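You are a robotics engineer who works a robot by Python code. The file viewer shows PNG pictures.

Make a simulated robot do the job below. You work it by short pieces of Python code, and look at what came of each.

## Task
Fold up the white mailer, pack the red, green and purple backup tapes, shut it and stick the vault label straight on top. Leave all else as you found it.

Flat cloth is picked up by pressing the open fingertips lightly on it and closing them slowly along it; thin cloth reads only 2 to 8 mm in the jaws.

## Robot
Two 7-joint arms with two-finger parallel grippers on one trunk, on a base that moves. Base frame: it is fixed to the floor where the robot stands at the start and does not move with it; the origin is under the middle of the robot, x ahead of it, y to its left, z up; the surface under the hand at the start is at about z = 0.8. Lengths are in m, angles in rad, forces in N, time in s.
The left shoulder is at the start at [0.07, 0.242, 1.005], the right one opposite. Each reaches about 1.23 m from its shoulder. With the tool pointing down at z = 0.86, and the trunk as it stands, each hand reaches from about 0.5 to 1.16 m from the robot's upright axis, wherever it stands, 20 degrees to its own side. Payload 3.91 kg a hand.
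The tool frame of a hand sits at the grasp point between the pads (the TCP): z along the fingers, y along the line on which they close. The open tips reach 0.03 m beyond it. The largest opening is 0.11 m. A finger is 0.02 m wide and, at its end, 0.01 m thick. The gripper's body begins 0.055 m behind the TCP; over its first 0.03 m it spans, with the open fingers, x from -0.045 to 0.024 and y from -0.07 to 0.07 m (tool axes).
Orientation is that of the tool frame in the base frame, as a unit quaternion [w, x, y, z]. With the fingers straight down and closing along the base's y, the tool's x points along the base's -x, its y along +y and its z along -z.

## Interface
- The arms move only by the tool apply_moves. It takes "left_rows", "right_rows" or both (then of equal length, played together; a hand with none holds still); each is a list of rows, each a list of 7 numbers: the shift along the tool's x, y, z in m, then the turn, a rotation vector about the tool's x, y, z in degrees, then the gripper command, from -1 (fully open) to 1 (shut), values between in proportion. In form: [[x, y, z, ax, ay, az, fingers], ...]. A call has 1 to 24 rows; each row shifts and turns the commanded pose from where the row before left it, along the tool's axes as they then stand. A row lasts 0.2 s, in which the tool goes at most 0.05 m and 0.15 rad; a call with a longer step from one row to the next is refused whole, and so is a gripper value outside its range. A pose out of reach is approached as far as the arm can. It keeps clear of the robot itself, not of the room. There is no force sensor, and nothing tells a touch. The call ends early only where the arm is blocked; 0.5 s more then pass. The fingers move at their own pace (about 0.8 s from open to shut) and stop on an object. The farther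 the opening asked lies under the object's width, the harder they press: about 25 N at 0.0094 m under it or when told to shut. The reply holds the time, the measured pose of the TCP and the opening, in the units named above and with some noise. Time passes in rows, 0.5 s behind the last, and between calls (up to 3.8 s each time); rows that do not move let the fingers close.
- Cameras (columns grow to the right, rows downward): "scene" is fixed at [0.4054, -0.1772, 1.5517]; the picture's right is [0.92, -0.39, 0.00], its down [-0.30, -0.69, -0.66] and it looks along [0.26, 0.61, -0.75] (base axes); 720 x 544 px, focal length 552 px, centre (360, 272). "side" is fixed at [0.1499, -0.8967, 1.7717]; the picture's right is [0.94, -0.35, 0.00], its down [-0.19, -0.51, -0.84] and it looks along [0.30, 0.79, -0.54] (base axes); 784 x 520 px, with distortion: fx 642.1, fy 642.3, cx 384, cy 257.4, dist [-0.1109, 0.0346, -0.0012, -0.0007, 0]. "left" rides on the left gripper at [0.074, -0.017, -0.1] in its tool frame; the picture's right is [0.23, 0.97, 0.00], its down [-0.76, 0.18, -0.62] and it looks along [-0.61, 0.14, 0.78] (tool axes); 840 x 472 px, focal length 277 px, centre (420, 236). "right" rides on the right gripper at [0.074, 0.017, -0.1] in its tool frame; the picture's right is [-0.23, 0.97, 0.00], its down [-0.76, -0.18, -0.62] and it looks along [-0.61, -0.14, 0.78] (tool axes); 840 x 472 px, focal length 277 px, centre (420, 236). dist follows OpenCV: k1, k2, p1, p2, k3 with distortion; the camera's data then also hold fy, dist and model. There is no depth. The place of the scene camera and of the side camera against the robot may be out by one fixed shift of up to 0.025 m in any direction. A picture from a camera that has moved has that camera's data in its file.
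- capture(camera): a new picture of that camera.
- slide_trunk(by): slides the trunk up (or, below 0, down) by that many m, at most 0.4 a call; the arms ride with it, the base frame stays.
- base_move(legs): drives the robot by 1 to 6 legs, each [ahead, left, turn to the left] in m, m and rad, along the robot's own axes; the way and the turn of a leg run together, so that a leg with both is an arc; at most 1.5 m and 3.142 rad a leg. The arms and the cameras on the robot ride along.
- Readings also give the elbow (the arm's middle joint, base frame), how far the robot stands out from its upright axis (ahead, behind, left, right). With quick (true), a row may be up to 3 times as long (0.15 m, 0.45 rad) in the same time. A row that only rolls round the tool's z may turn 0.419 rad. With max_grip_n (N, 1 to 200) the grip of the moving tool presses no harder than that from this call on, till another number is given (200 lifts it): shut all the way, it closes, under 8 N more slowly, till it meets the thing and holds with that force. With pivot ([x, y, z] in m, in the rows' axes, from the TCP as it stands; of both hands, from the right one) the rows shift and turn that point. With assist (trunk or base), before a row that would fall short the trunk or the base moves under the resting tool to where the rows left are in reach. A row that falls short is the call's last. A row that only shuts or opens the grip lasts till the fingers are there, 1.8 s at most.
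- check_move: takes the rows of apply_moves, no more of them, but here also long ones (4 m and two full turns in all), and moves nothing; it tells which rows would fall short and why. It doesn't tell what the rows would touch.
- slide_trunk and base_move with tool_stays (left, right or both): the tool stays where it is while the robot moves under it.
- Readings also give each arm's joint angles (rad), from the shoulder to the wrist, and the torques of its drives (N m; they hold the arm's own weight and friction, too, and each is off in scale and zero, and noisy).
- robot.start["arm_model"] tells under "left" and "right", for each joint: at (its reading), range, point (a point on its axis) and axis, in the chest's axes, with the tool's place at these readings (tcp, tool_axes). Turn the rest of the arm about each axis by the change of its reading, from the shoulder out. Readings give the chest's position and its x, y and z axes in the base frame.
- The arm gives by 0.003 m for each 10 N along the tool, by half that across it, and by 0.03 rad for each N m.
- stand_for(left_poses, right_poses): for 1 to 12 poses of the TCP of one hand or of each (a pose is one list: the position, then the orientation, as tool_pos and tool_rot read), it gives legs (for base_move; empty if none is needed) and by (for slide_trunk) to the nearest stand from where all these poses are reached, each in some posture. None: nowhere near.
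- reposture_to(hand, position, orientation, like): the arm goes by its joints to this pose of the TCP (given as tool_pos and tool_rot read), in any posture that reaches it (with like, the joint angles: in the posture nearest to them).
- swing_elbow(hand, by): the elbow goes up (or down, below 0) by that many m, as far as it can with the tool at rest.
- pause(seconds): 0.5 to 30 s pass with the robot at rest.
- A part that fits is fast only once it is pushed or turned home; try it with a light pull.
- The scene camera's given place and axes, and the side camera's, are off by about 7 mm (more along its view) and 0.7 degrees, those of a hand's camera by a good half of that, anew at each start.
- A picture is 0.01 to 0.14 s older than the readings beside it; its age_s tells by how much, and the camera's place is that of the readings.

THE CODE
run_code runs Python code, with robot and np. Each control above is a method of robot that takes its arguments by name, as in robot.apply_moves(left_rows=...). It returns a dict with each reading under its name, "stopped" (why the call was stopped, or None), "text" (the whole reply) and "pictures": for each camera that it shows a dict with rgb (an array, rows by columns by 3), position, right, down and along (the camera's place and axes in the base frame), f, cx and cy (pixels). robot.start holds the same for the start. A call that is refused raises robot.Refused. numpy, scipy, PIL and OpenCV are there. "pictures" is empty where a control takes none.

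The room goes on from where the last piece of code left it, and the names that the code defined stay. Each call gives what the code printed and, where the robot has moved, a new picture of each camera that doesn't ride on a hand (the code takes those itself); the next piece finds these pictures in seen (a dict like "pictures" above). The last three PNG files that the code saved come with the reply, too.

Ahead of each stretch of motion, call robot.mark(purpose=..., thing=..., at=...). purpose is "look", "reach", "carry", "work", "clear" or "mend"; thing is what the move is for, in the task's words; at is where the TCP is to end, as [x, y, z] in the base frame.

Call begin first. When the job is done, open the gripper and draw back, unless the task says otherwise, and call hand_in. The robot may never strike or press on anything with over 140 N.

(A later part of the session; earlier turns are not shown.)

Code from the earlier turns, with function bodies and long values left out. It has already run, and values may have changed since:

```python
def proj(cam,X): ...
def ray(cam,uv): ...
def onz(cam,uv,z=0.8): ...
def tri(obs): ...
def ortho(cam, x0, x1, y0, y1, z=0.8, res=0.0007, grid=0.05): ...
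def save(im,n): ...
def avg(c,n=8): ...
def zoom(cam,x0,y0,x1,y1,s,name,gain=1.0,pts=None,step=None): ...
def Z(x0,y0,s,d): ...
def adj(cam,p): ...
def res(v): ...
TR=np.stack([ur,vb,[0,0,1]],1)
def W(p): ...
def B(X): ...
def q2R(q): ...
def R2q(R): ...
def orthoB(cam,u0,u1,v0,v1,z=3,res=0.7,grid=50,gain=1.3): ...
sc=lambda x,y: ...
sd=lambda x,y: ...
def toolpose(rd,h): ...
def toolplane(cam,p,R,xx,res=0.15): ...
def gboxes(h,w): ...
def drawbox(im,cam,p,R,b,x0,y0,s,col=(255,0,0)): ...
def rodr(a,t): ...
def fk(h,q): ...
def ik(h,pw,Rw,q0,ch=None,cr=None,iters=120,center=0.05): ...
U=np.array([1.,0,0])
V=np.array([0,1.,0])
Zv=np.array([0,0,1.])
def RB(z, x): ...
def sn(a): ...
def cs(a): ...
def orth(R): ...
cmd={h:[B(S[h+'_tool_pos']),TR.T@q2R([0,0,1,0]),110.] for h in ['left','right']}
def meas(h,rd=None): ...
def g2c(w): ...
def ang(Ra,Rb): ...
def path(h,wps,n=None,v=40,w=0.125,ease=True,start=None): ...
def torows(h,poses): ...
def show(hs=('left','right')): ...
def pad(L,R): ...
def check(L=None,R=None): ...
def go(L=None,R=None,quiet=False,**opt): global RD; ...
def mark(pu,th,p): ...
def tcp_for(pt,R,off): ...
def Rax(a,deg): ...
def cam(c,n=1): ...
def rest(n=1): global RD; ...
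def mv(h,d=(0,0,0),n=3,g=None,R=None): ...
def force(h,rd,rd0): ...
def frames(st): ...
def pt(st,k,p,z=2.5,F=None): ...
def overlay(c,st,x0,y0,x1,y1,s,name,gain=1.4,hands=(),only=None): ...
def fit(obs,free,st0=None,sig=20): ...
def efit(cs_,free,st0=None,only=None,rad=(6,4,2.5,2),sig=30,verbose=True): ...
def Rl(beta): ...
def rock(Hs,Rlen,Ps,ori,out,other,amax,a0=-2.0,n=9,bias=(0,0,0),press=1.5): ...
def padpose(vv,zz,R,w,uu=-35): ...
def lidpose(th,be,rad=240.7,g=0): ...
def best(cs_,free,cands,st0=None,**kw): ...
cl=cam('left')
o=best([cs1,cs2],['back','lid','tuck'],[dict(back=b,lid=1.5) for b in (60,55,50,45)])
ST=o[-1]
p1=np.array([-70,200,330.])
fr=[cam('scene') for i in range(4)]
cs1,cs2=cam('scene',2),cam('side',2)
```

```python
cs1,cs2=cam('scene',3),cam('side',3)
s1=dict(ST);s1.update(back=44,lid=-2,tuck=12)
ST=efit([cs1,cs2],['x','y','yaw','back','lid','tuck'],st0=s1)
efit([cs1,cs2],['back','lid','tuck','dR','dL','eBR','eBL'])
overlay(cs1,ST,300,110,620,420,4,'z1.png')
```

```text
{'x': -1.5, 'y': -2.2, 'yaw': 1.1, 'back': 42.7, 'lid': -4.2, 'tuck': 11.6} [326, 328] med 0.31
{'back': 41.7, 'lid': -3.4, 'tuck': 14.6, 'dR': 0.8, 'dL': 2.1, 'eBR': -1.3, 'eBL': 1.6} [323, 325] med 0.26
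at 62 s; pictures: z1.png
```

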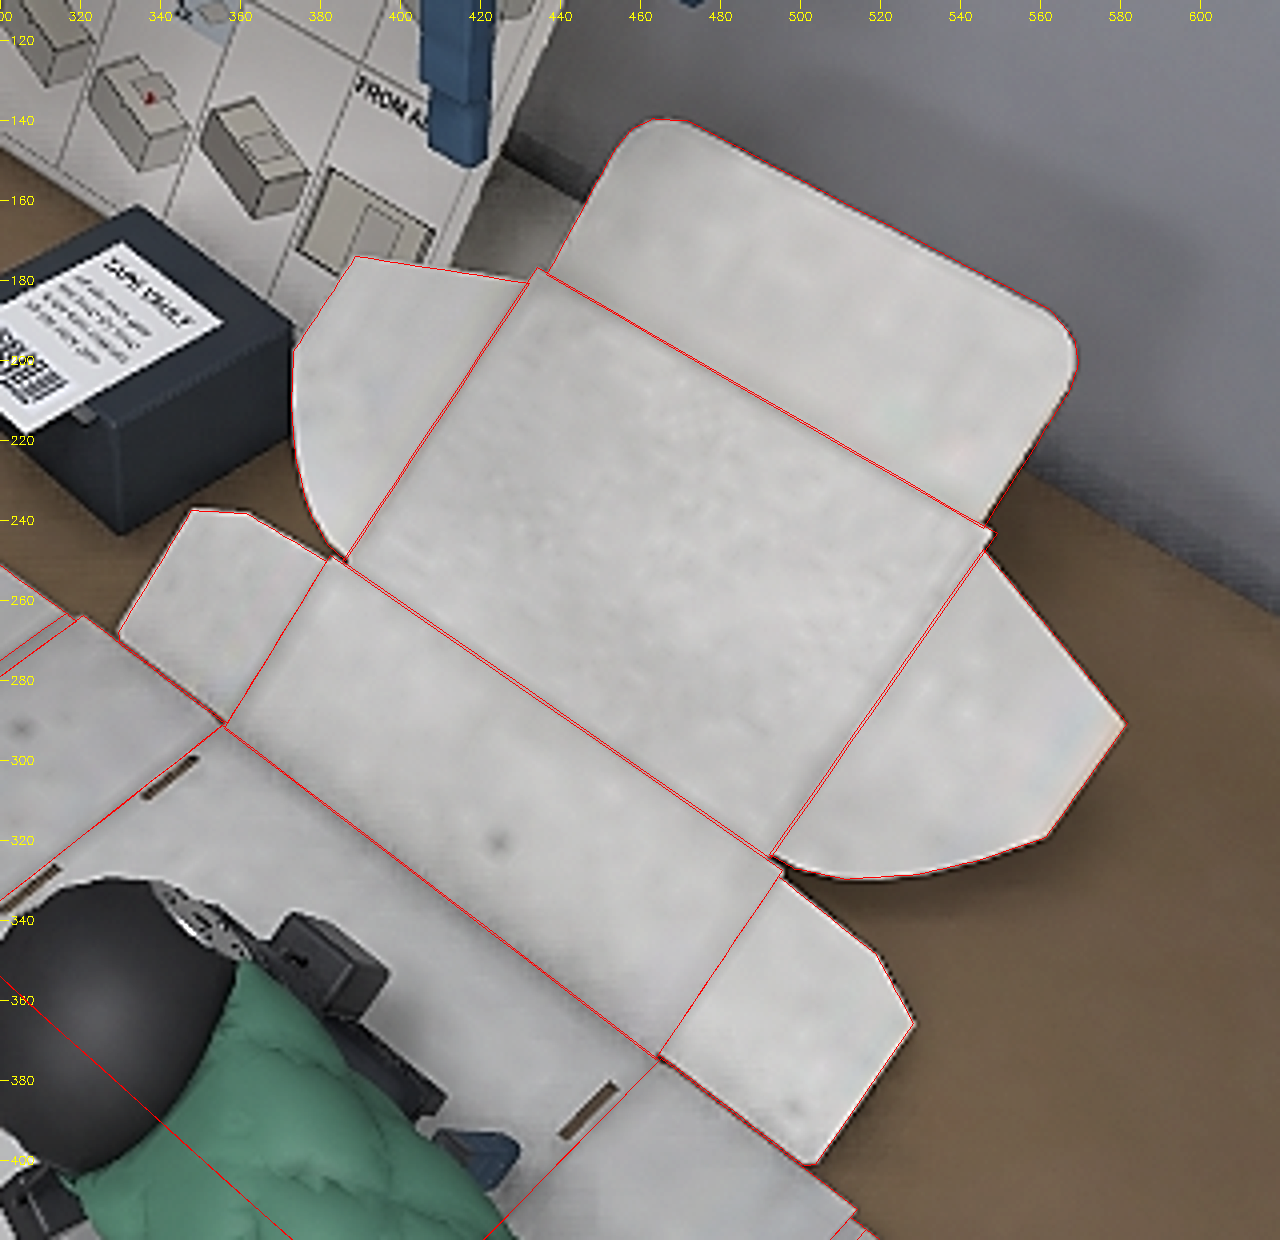

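```python
Hb=pt(ST,'floor',(-10,77.5),1.25);ev=Rax(Zv,ST['yaw'])@V
Rv=RB((0,0,-1),-V)
pR=pt(ST,'iR',(276,0),3)+[0,0,30-5.5]
Rp=path('right',[(cmd['right'][0]+[5,0,26],cmd['right'][1],100),((180,0,62),Rax(U,12)@Rv,50),(pR+[0,0,18],Rv,30),(pR,Rv,30)],n=13)
E=pt(ST,'tuck',(-10,398.5),0);print(E)
def tipB(vv,zz,be,uu=-12): R=Rl(be);return [tcp_for((uu,vv,zz),R,(0,-10,30)),R,0]
pB=tipB(E[1]+12,E[2]-24,2)
Lp=path('left',[((-30,310,300),Rl(1),10),(pB[0]+[0,2,40],pB[1],0),pB],n=13)
def lidpush(th,r,be): 
    P=Hb+r*(cs(th)*ev+sn(th)*Zv)+1.5*(sn(th)*ev-cs(th)*Zv);return tipB(P[1],P[2],be,P[0])
th0=np.degrees(np.arctan2(E[2]-Hb[2],E[1]-Hb[1]));r0=np.hypot(E[2]-Hb[2],E[1]-Hb[1]);print(th0,r0)
wp=[]
for th,e in [(th0+4,23),(52,22),(62,22),(72,24),(82,30),(92,38)]:
    wp.append(tipB(Hb[1]+(r0-1)*cs(th),Hb[2]+(r0-1)*sn(th)-e,np.interp(th,[40,92],[2,6])))
wp+=[lidpush(t,r,b) for t,r,b in [(102,272,8),(114,262,11),(126,250,14),(138,222,15),(150,190,15)]]
Lp2=path('left',wp,start=Lp[-1],v=42);print(len(Lp2))
check(Lp,Rp);check(Lp[::3]+Lp2[::2]+[Lp2[-1],lidpush(175,165,15)])
mark('reach','white mailer',pB[0])
go(Lp,Rp)
cl=cam('left');zoom(cl,200,0,700,330,3,'z2.png',1.4)
```

```text
[-17.3365 311.8515 216.915 ]
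42.33078613455083 320.25823324752537
16
every row is in reach
left hand would fall short: row 14, 15 (row 14: the arm would meet the other arm; short by 0.012 m and 0.0 rad; the last pose is in reach with the trunk moved by -0.1 m; with assist the robot looks for a place from which the rows are in reach)
t 65.2
left at [-12.3 332.6 224.7] err [-0.28 -2.27  2.15] rot err [0.19 0.01 0.04] w 0.1 q [-0.92  2.51  0.83  1.28  2.18 -1.47 -0.78] elbow [-349.  -45.  463.]
right at [274.9   2.2  33.2] err [ 0.4  -0.75  5.7 ] rot err [ 0.09 -0.13  0.12] w 30.3 q [ 1.56  0.57 -1.51  1.89 -1.57  1.62 -2.19] elbow [ 659. -328.  203.]
at 65 s; pictures: scene, side, z2.png
```

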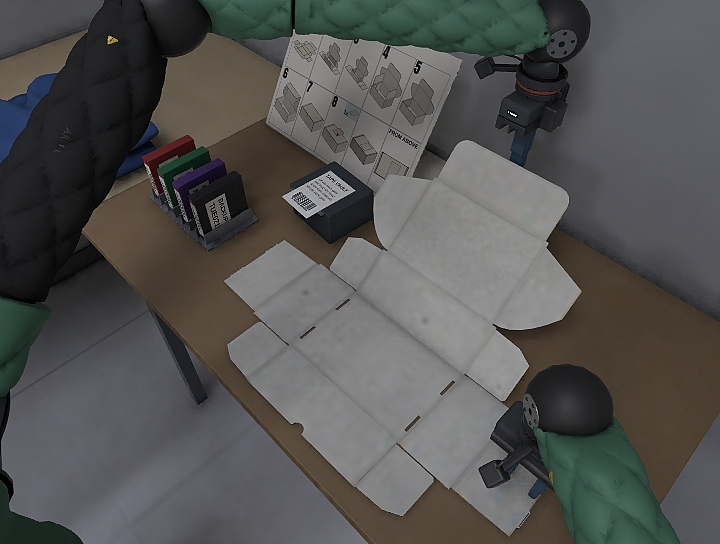

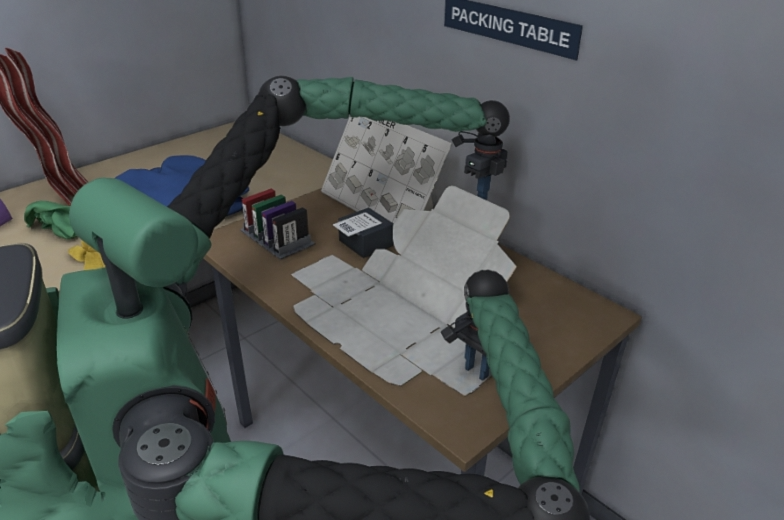

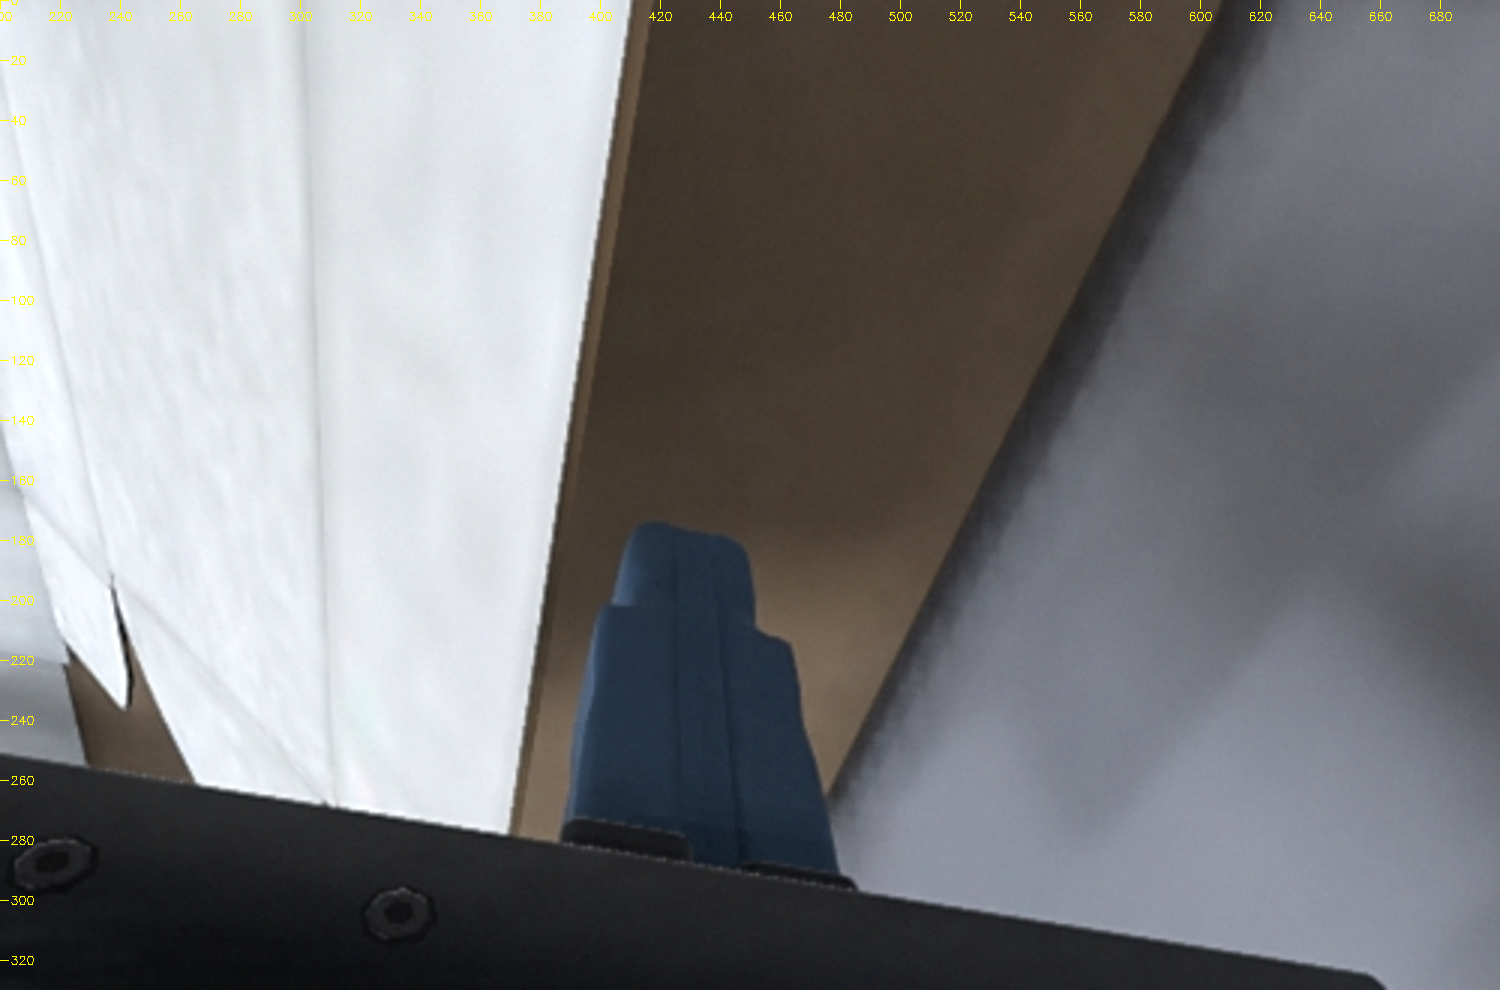

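```python
r=check(Lp2+[lidpush(163,175,15),lidpush(175,165,15)])
assert 'every row' in r['text']
mark('work','white mailer',Lp2[-1][0])
go(Lp2)
cl=cam('left');cs1,cs2=cam('scene',2),cam('side',2)
zoom(cs1,150,200,600,544,3,'z1.png',1.4);zoom(cs2,240,180,540,420,4,'z2.png',1.4);save(cl['rgb'],'l.png')
```

```text
every row is in reach
t 68.7
left at [-10.4 -73.1 126.6] err [-0.51 -1.85  2.66] rot err [-0.28  0.14 -0.02] w 0.1 q [-0.69  2.29  0.77  2.24  2.25 -1.25 -0.2 ] elbow [-478. -118.  479.]
right at [274.7   2.3  33.2] err [ 0.22 -0.68  5.7 ] rot err [-0.02 -0.11  0.12] w 30.3 q [ 1.56  0.56 -1.51  1.88 -1.57  1.62 -2.2 ] elbow [ 657. -328.  198.]
at 69 s; pictures: scene, side, z1.png, z2.png, l.png
```

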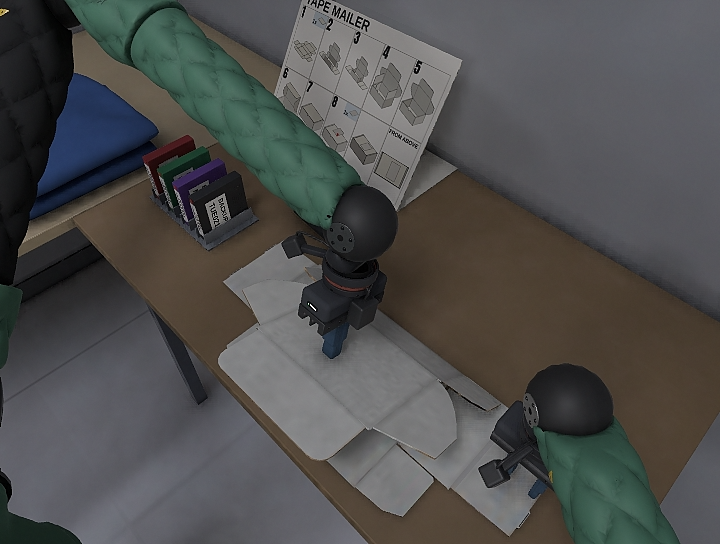

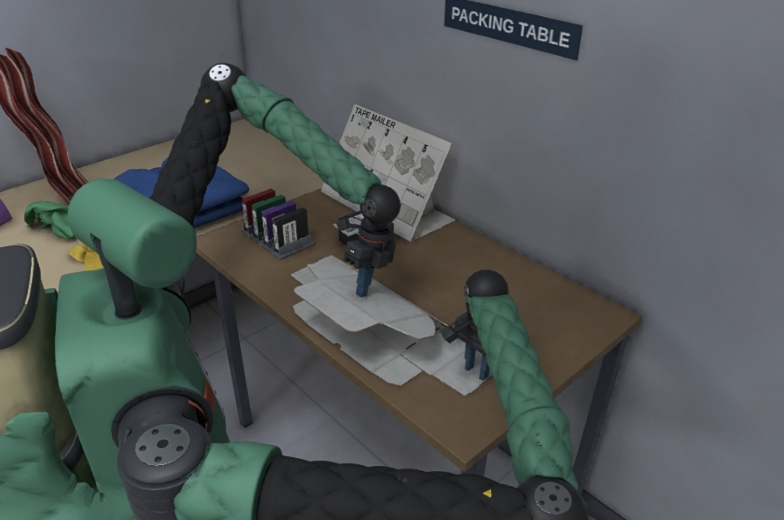

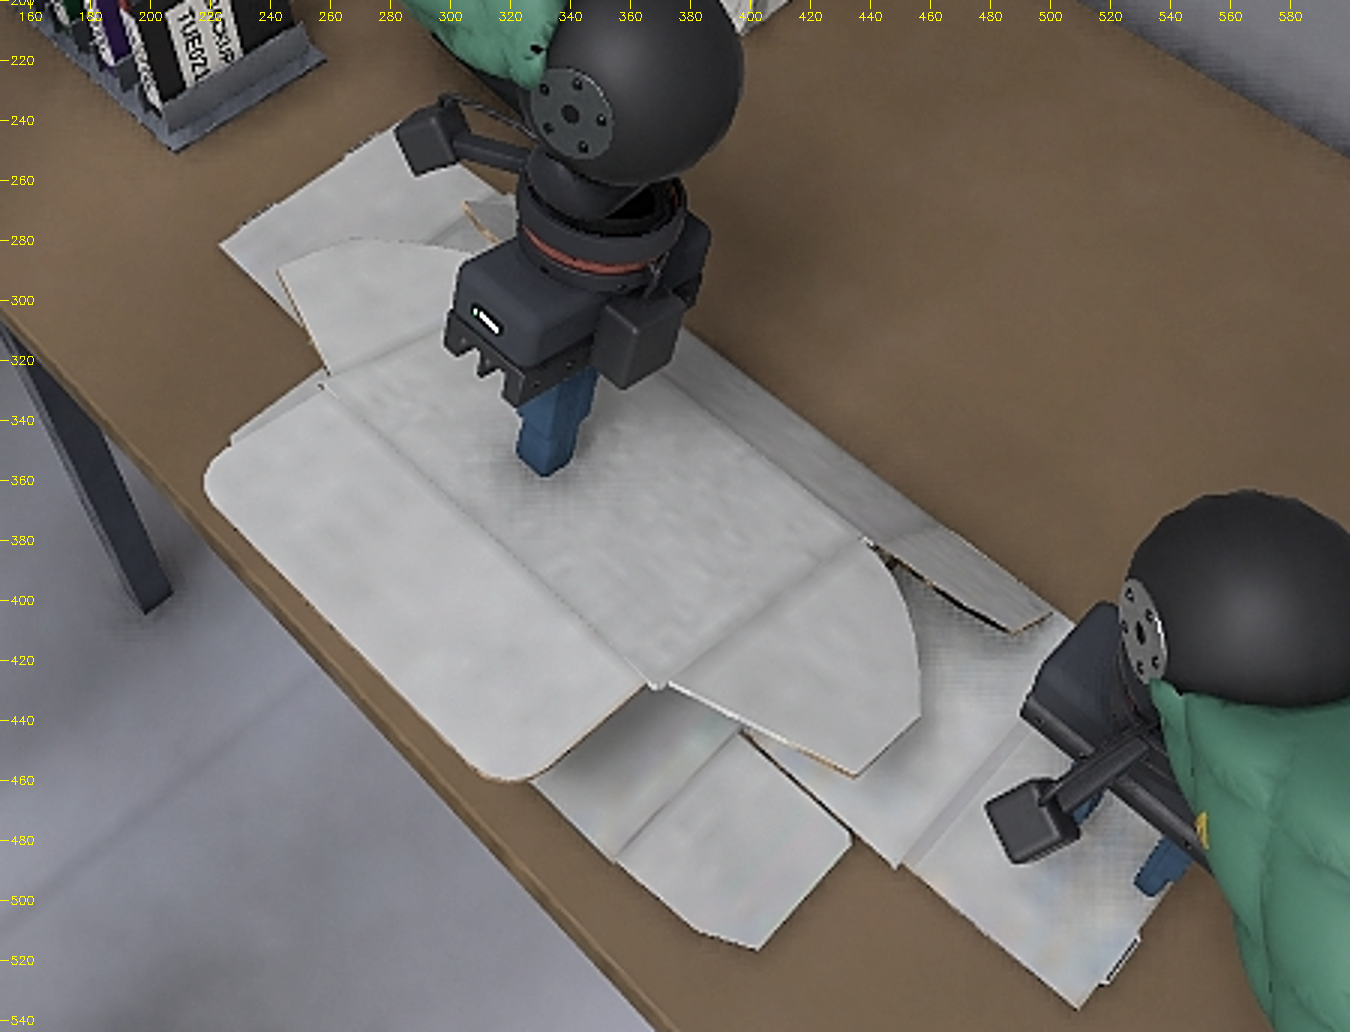

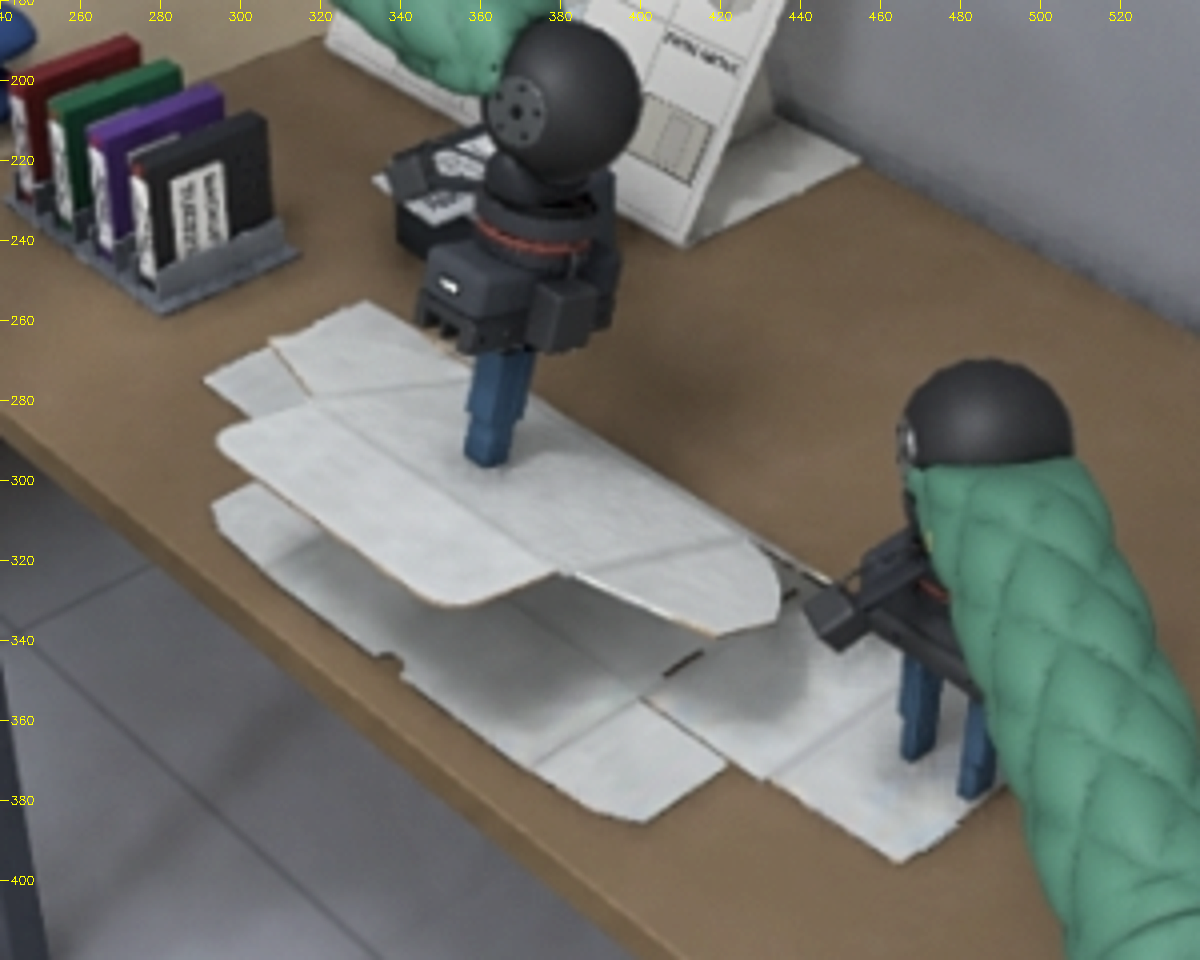

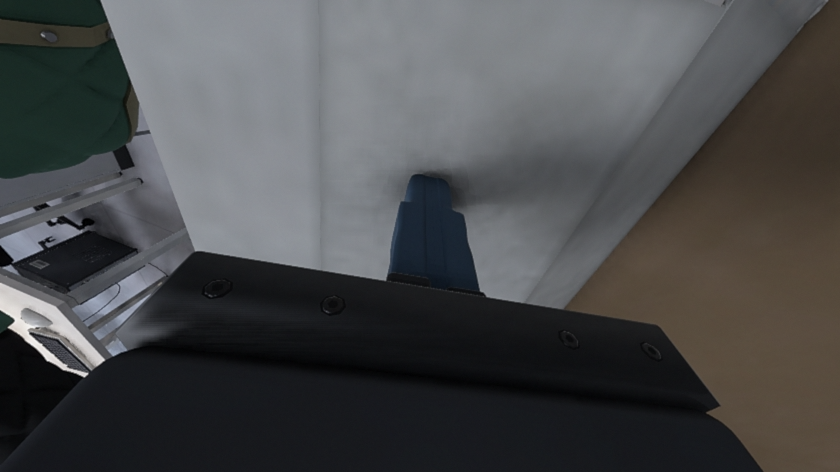

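```python
cs1,cs2=cam('scene',2),cam('side',2)
sc=lambda x,y:(150+x/3,200+y/3); sd=lambda x,y:(240+x/4,180+y/4)
obs=[(cs1,'lid',(112,317.5),sc(655,688)),(cs1,'dR',(190,282),sc(856,775)),(cs1,'dR',(190,232),sc(921,715)),(cs1,'lid',(112,168),sc(866,540)),(cs1,'eBR',(190,148),sc(1014,632)),(cs1,'eBR',(190,83),sc(1051,613)),(cs1,'dL',(-190,282),sc(278,271)),(cs2,'dR',(190,282),sd(716,636)),(cs2,'dL',(-190,282),sd(270,342)),(cs2,'lid',(112,317.5),sd(568,575)),(cs1,'tuck',(104,386),sc(528,780))]
s1=dict(ST);s1.update(back=135,lid=30,tuck=14)
s1=fit(obs,['back','lid','tuck','eBR'],s1,sig=100)
ST=efit([cs1,cs2],['x','y','yaw','back','lid','tuck','eBR','eBL'],st0=s1,rad=(3,2,2))
overlay(cs1,ST,150,200,600,544,3,'z1.png',hands=('left',))
```

```text
{'back': np.float64(137.4), 'lid': np.float64(22.8), 'tuck': np.float64(10.6), 'eBR': np.float64(-1.6)} res [ 1.5  0.6 -0.5 -0.3 -0.2 -0.5 -1.1 -0.6 -0.6  0.5  0.9 -0.4  0.3 -1.3  0.2  0.7  0.1 -0.2  0.1  1.  -0.6 -0.1]
{'x': -1.5, 'y': -3.2, 'yaw': 1.1, 'back': 136.5, 'lid': 24.4, 'tuck': 6.9, 'eBR': -2.6, 'eBL': -2.5} [320, 364] med 0.49
at 69 s; pictures: z1.png
```

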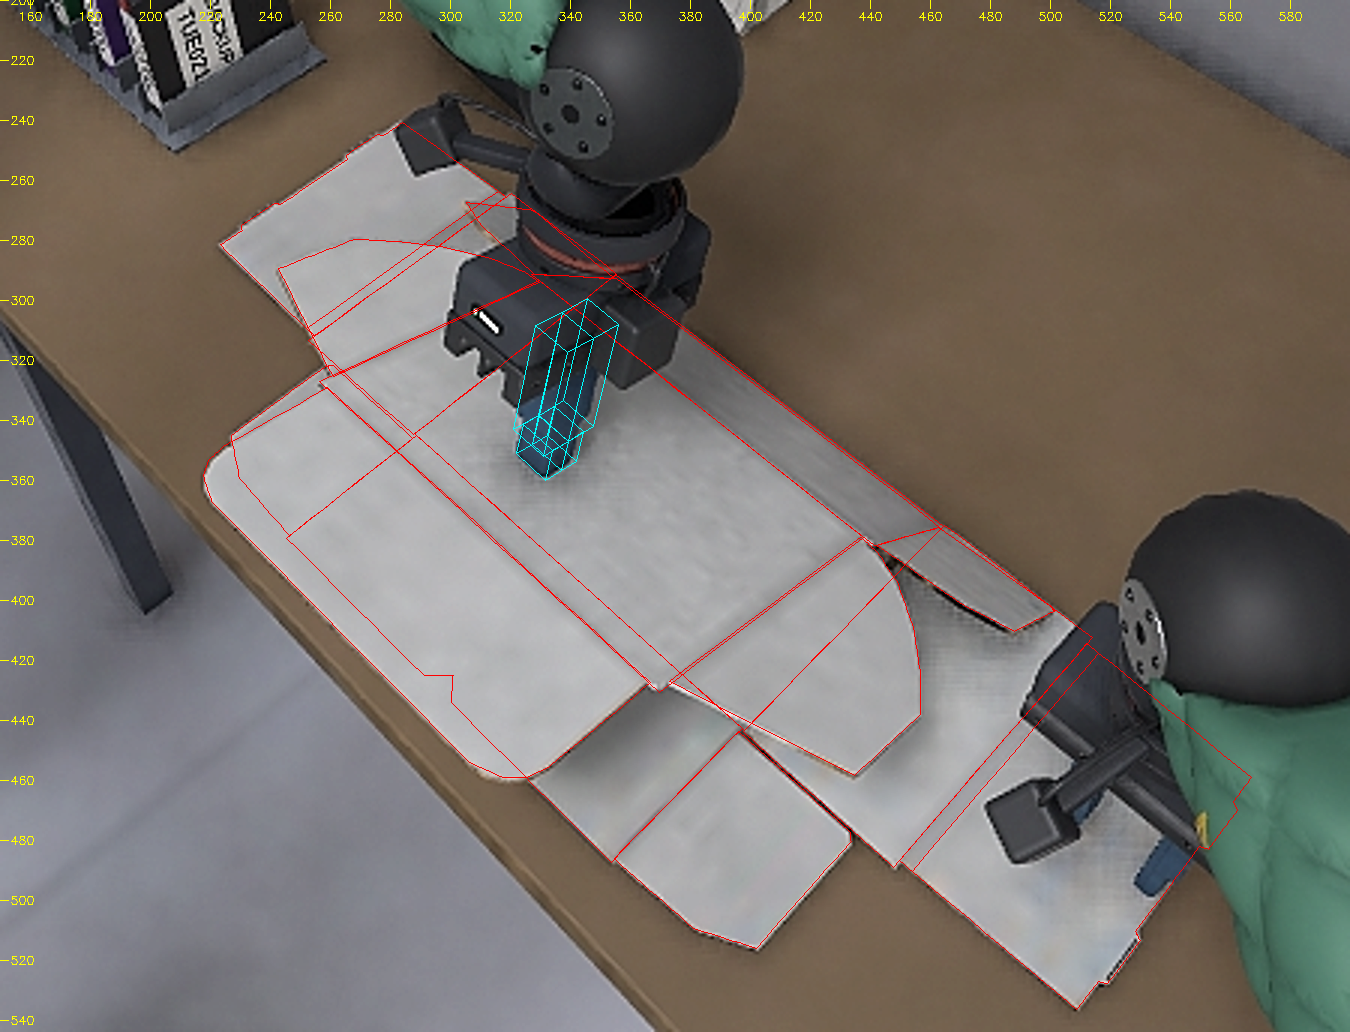

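```python
Hb=pt(ST,'floor',(-10,77.5),1.25)
def onlid(d,be=15):
    P=pt(ST,'lid',(-10,168+d),0);return tipB(P[1],P[2]-2,be,P[0])
def bw(th,r=83,be=15):
    p=lidpush(th,r,be);p[0]=p[0]+[0,2,-2];return p
Lp=path('left',[onlid(60),onlid(12),bw(139),bw(142)],n=7)
mark('work','white mailer',Lp[-1][0])
go(Lp)
cs1,cs2=cam('scene',2),cam('side',2)
s1=dict(ST);s1.update(back=141,lid=16)
ST=efit([cs1,cs2],['x','y','yaw','back','lid','tuck','eBR','eBL'],st0=s1,rad=(8,6,4,3,2))
overlay(cs1,ST,150,200,600,544,3,'z1.png',hands=('left',))
```

```text
t 70.6
left at [-12.9  28.5  83.3] err [-1.16 -0.54  5.38] rot err [-0.28  0.14 -0.02] w 0.1 q [-0.81  2.31  0.75  2.05  2.2  -1.26 -0.35] elbow [-459.  -86.  449.]
right at [274.5   2.3  33.2] err [ 0.03 -0.61  5.7 ] rot err [-0.02 -0.11  0.12] w 30.3 q [ 1.56  0.56 -1.51  1.89 -1.57  1.62 -2.2 ] elbow [ 655. -327.  200.]
{'x': -1.7, 'y': -1.9, 'yaw': 0.9, 'back': 139.1, 'lid': 26.4, 'tuck': -21.5, 'eBR': -7.0, 'eBL': -8.3} [291, 338] med 0.39
at 71 s; pictures: scene, side, z1.png
```

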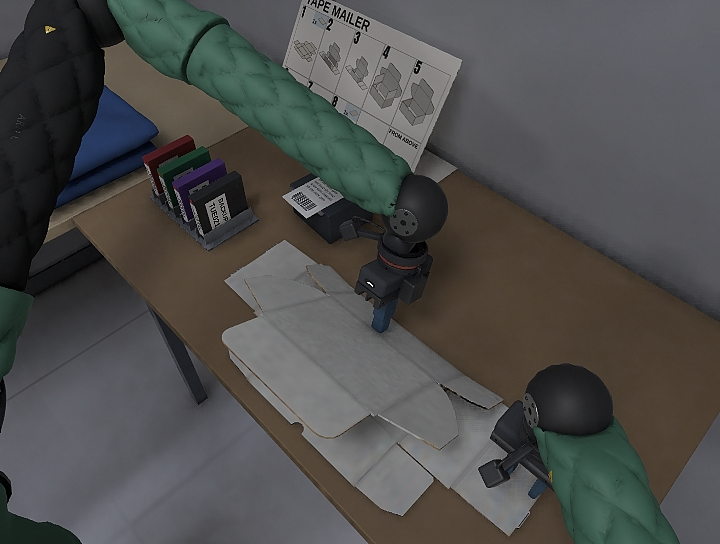

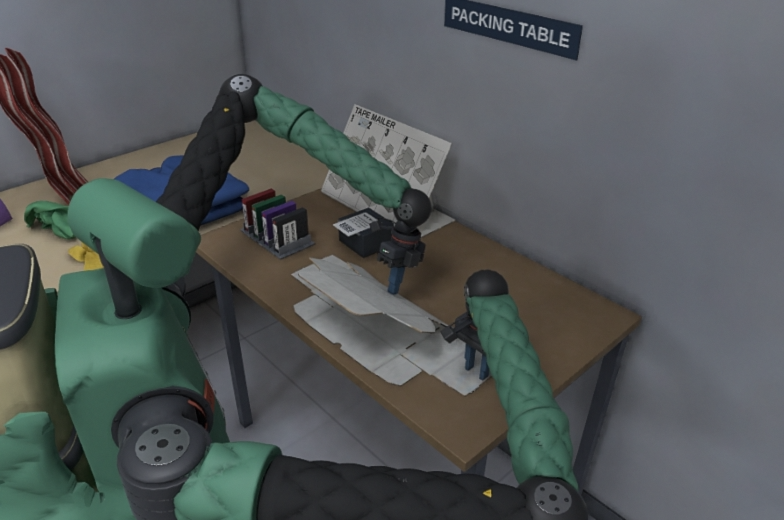

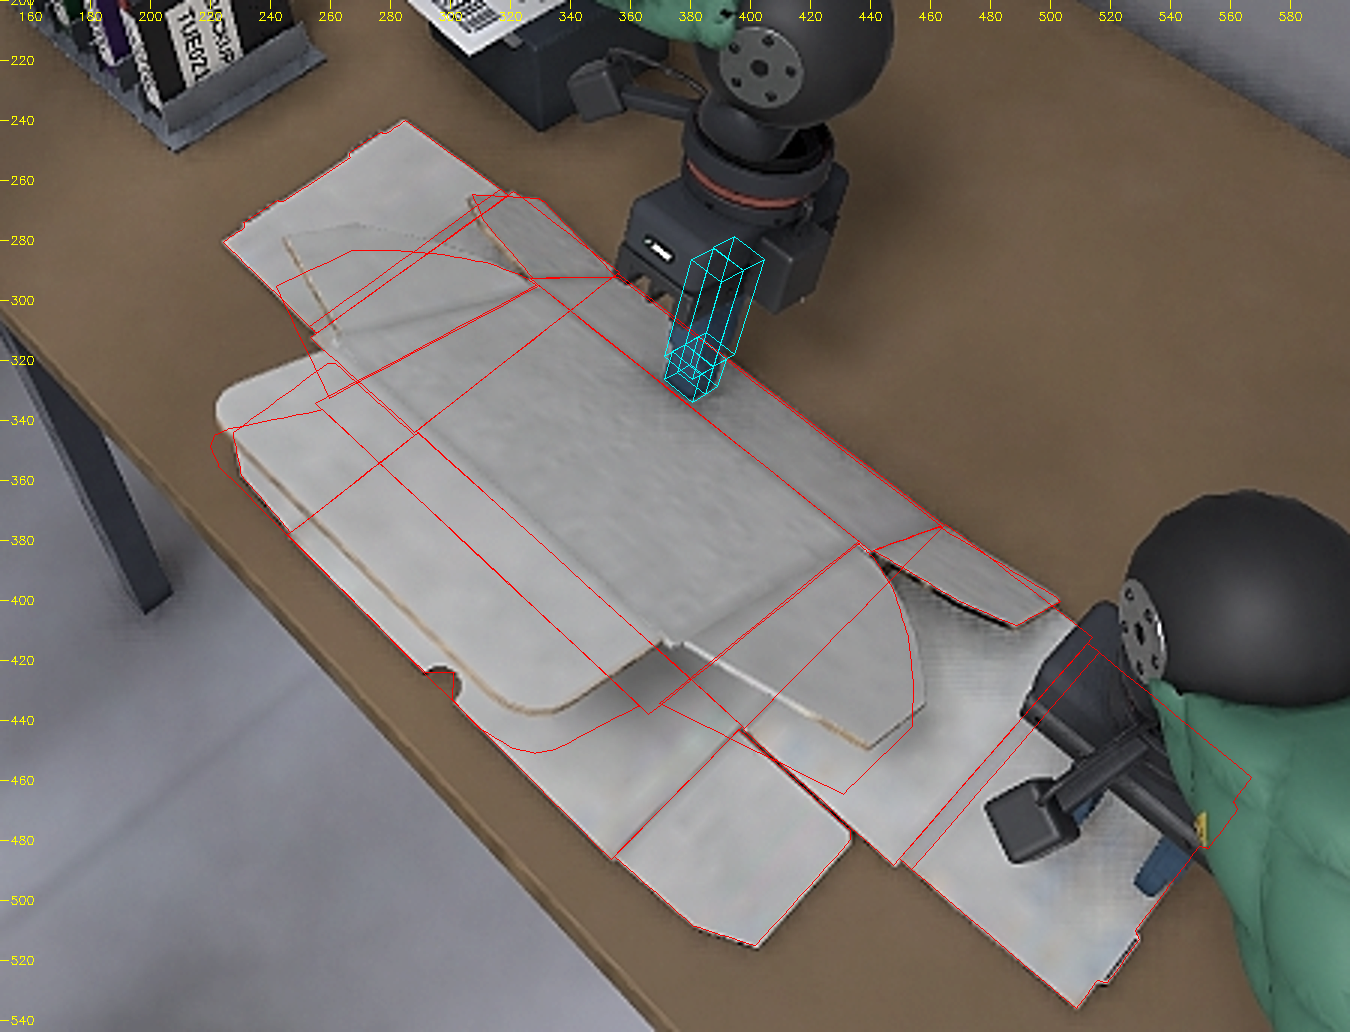

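```python
s1=dict(ST);s1.update(back=138,lid=10,tuck=12)
ST=efit([cs1,cs2],['back','lid','tuck','eBR','eBL'],st0=s1,rad=(6,4,3,2))
go(mv('left',(0,0.5,1.5),1),quiet=True)
RD=robot.pause(seconds=8);show()
cs1,cs2=cam('scene',2),cam('side',2)
ST=efit([cs1,cs2],['back','lid','tuck','eBR','eBL'],rad=(6,4,3,2))
wp=[lidpush(t,r,b) for t,r,b in [(136,140,15),(133,205,15),(124,255,14),(112,270,11),(100,282,8)]]
wp+=[tipB(Hb[1]+319*cs(th),Hb[2]+319*sn(th)-e,b) for th,e,b in [(88,32,6),(78,27,4),(70,25,3)]]
Lp=path('left',wp,v=36);print(len(Lp))
mark('work','white mailer',Lp[-1][0])
go(Lp)
cl=cam('left');cs1,cs2=cam('scene',2),cam('side',2)
zoom(cs1,250,60,620,450,3,'z1.png',1.4);save(cl['rgb'],'l.png')
```

```text
{'back': 139.4, 'lid': 11.0, 'tuck': 3.8, 'eBR': -7.1, 'eBL': -8.5} [338, 362] med 0.48
left at [-12.6  28.8  82. ] err [-0.83 -0.74  2.58] rot err [-0.05  0.02 -0.  ] w 0.1 q [-0.81  2.31  0.74  2.05  2.19 -1.26 -0.35] elbow [-456.  -84.  450.]
right at [274.5   2.3  33.2] err [ 0.03 -0.61  5.7 ] rot err [-0.02 -0.11  0.12] w 30.3 q [ 1.56  0.57 -1.51  1.89 -1.57  1.62 -2.2 ] elbow [ 657. -328.  204.]
{'back': 139.4, 'lid': 10.5, 'tuck': 4.5, 'eBR': -8.6, 'eBL': -9.8} [329, 364] med 0.33
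15
t 82.9
left at [-12.6 192.2 305.4] err [-0.64 -2.57 -0.05] rot err [-0.18  0.19 -0.03] w 0.1 q [-0.7   2.42  0.84  1.6   2.22 -1.53 -0.58] elbow [-417. -108.  516.]
right at [274.3   1.3  33. ] err [-0.15 -1.61  5.5 ] rot err [0.   0.   0.12] w 30.3 q [ 1.56  0.57 -1.51  1.89 -1.57  1.62 -2.2 ] elbow [ 656. -329.  202.]
at 83 s; pictures: scene, side, z1.png, l.png
```

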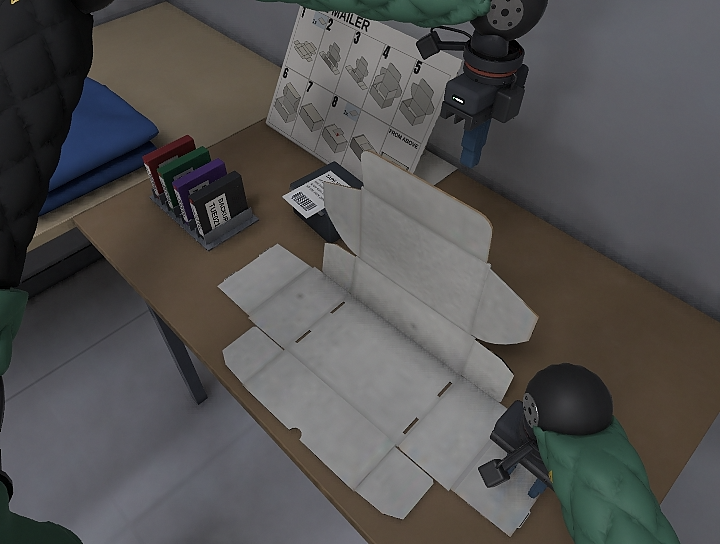

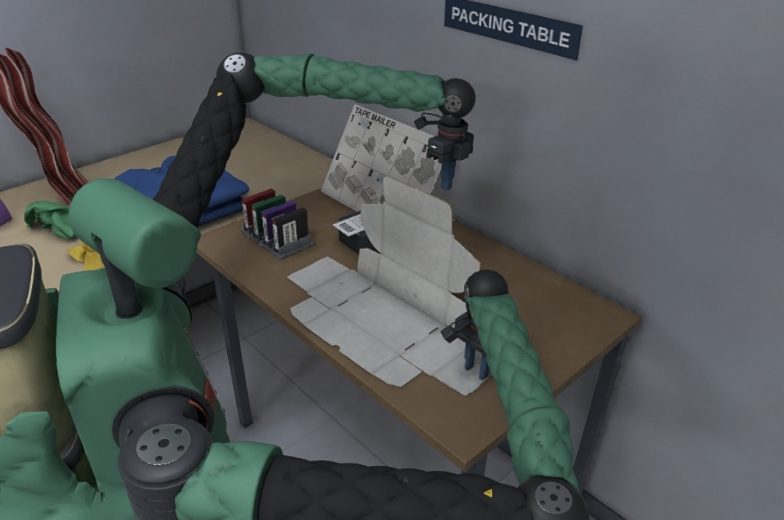

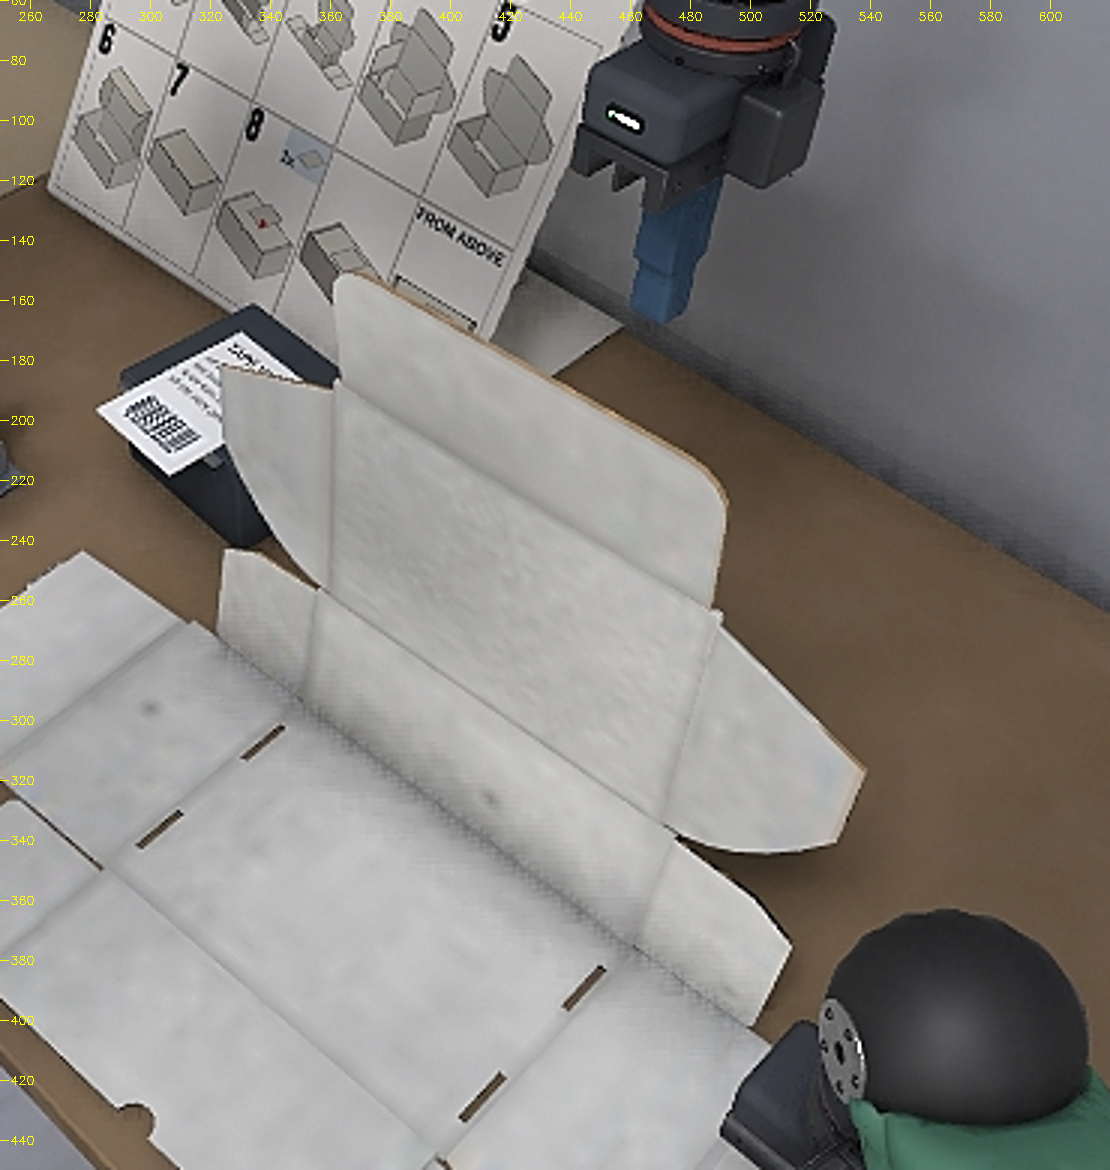

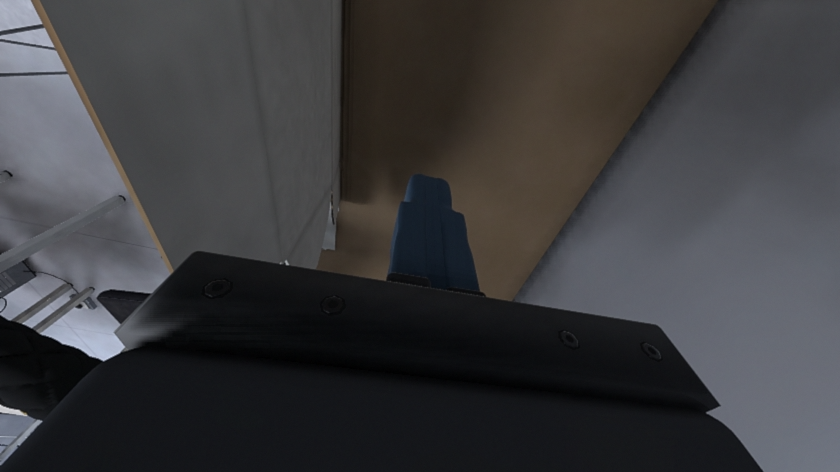

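```python
cs1,cs2=cam('scene',2),cam('side',2)
s1=dict(ST);s1.update(back=82,lid=6,tuck=8,eBR=-1,eBL=-1,yaw=2.6,y=-9)
s1=efit([cs1,cs2],['x','y','yaw'],st0=s1,only=['front','eFL','eFR','oL','iL','oR'],rad=(8,6,4,2))
ST=efit([cs1,cs2],['x','y','yaw','back','lid','tuck','eBR','eBL'],st0=s1,rad=(6,4,3,2))
overlay(cs1,ST,200,120,600,544,3,'z1.png')
print(cmd['left'],meas('left')[0])
```

```text
{'x': -2.3, 'y': -9.9, 'yaw': 2.5} [171, 157] med 0.31
{'x': -2.1, 'y': -10.0, 'yaw': 2.5, 'back': 81.3, 'lid': 6.0, 'tuck': 11.7, 'eBR': -3.5, 'eBL': -1.2} [366, 337] med 0.42
[array([-12.    , 194.7241, 305.4475]), array([[-1.    ,  0.    ,  0.    ],
       [ 0.    ,  0.9986, -0.0523],
       [-0.    , -0.0523, -0.9986]]), np.float64(0.0)] [-12.6441 192.1538 305.4   ]
at 83 s; pictures: z1.png
```

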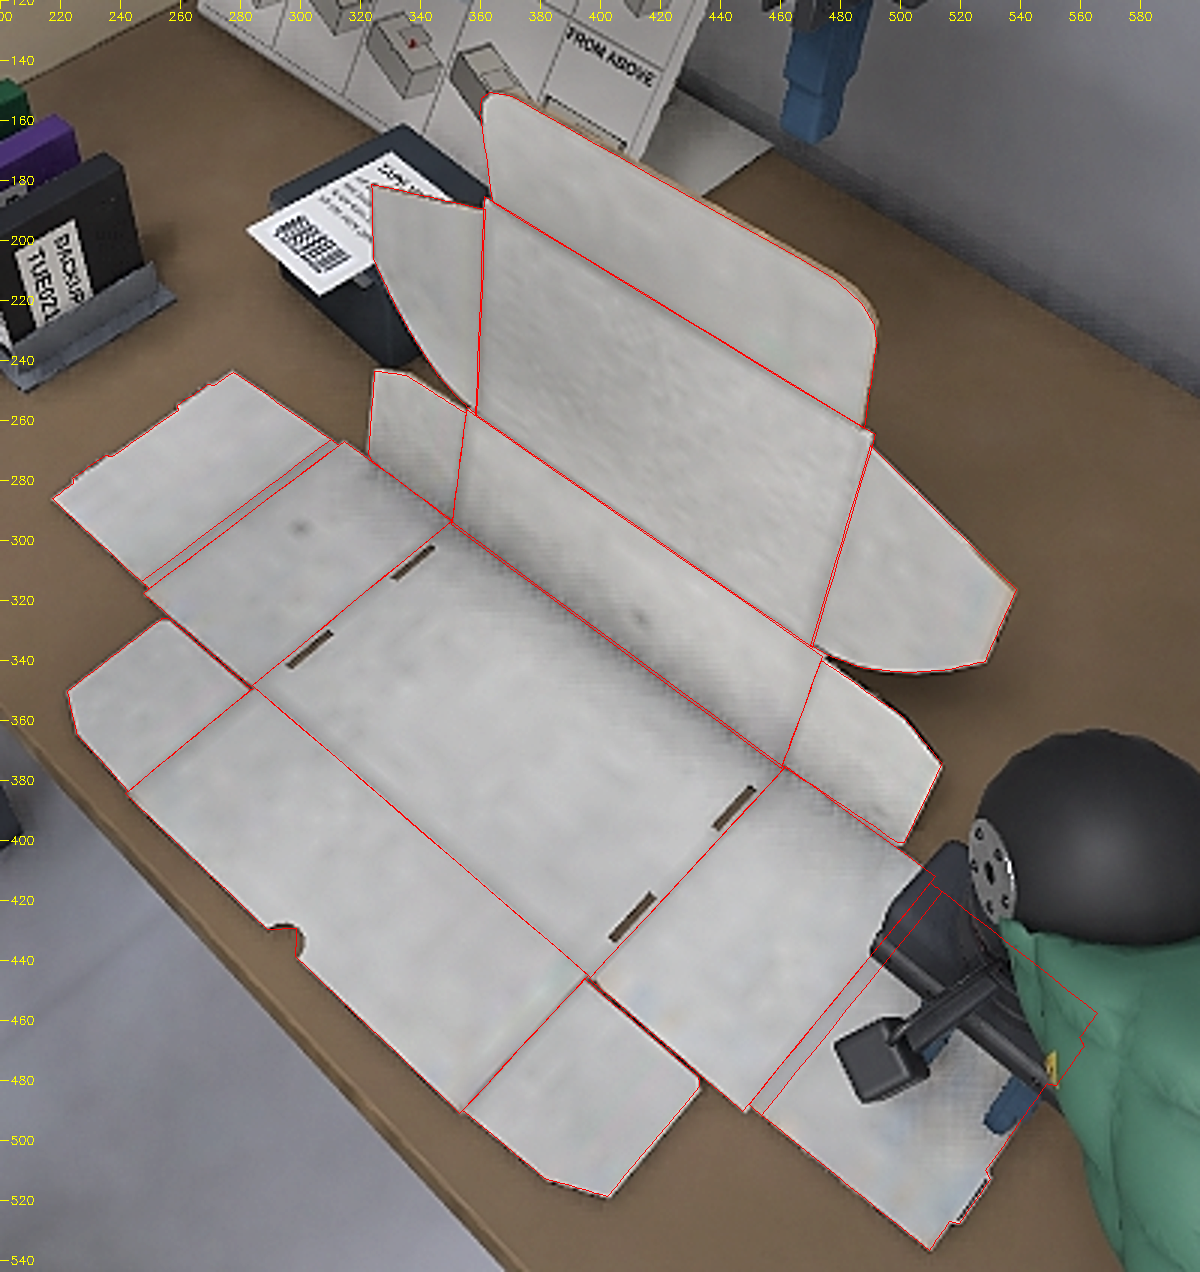

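```python
def BR_(): return Rax(Zv,ST['yaw'])
def Bx(p): return BR_()@np.array(p,float)+[ST['x'],ST['y'],0]
def bpose(pt_,Rb,off,w):
    R=BR_()@Rb; return [tcp_for(Bx(pt_),R,off),R,w]
BIAS={'left':np.array([-0.6,-1.0,1.3]),'right':np.array([0.3,-0.7,0.3])}
def unb(h,P): return [P[0]-BIAS[h],P[1],P[2]]
hold=bpose((65,15,3-7),Rv,(0,0,30),80)
Rp=path('right',[(cmd['right'][0]+[-8,0,30],None,40),(hold[0]+[40,0,45],hold[1],80),(hold[0]+[0,0,18],hold[1],80),hold],n=11)
def fr(vv,zz,be,w=76,uu=-80): return unb('left',bpose((uu,vv,zz),Rl(-be),(0,-w/2,30),w))
p0=fr(-171,0.2,3)
Lp=path('left',[(cmd['left'][0]+[-15,-20,60],None,20),((-45,60,375),),((-70,-90,250),p0[1],76),(p0[0]+[0,0,40],p0[1],76),p0],v=45);print(len(Lp))
check(Lp[:24],Rp)
print(robot.stand_for(left_poses=[list(W(p0[0]))+R2q(TR@p0[1])]))
print(ik('left',W(p0[0]),TR@p0[1],RD['left_joint angles'],center=0.02))
```

```text
16
left hand would fall short: row 13, 14, 15, 16 (row 13: joint 4 at its end (1 is at the shoulder); short by 0.005 m and 0.0 rad; the last pose is in reach with the trunk moved by -0.15 m; with assist the robot looks for a place from which the rows are in reach)
{'stopped': None, 'text': 'legs: [[-0.075, 0.0, 0.0]]\nby: 0.0', 'legs': [[-0.075, 0.0, 0.0]], 'by': 0.0, 'pictures': {}}
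(array([-0.6281,  2.2382,  0.5564,  2.5133,  1.6707, -1.0468,  0.2063]), np.float64(0.03374632495200255), np.float64(0.0), array([0.3013, 0.6546, 1.27  ]))
at 83 s; pictures: scene, side
```

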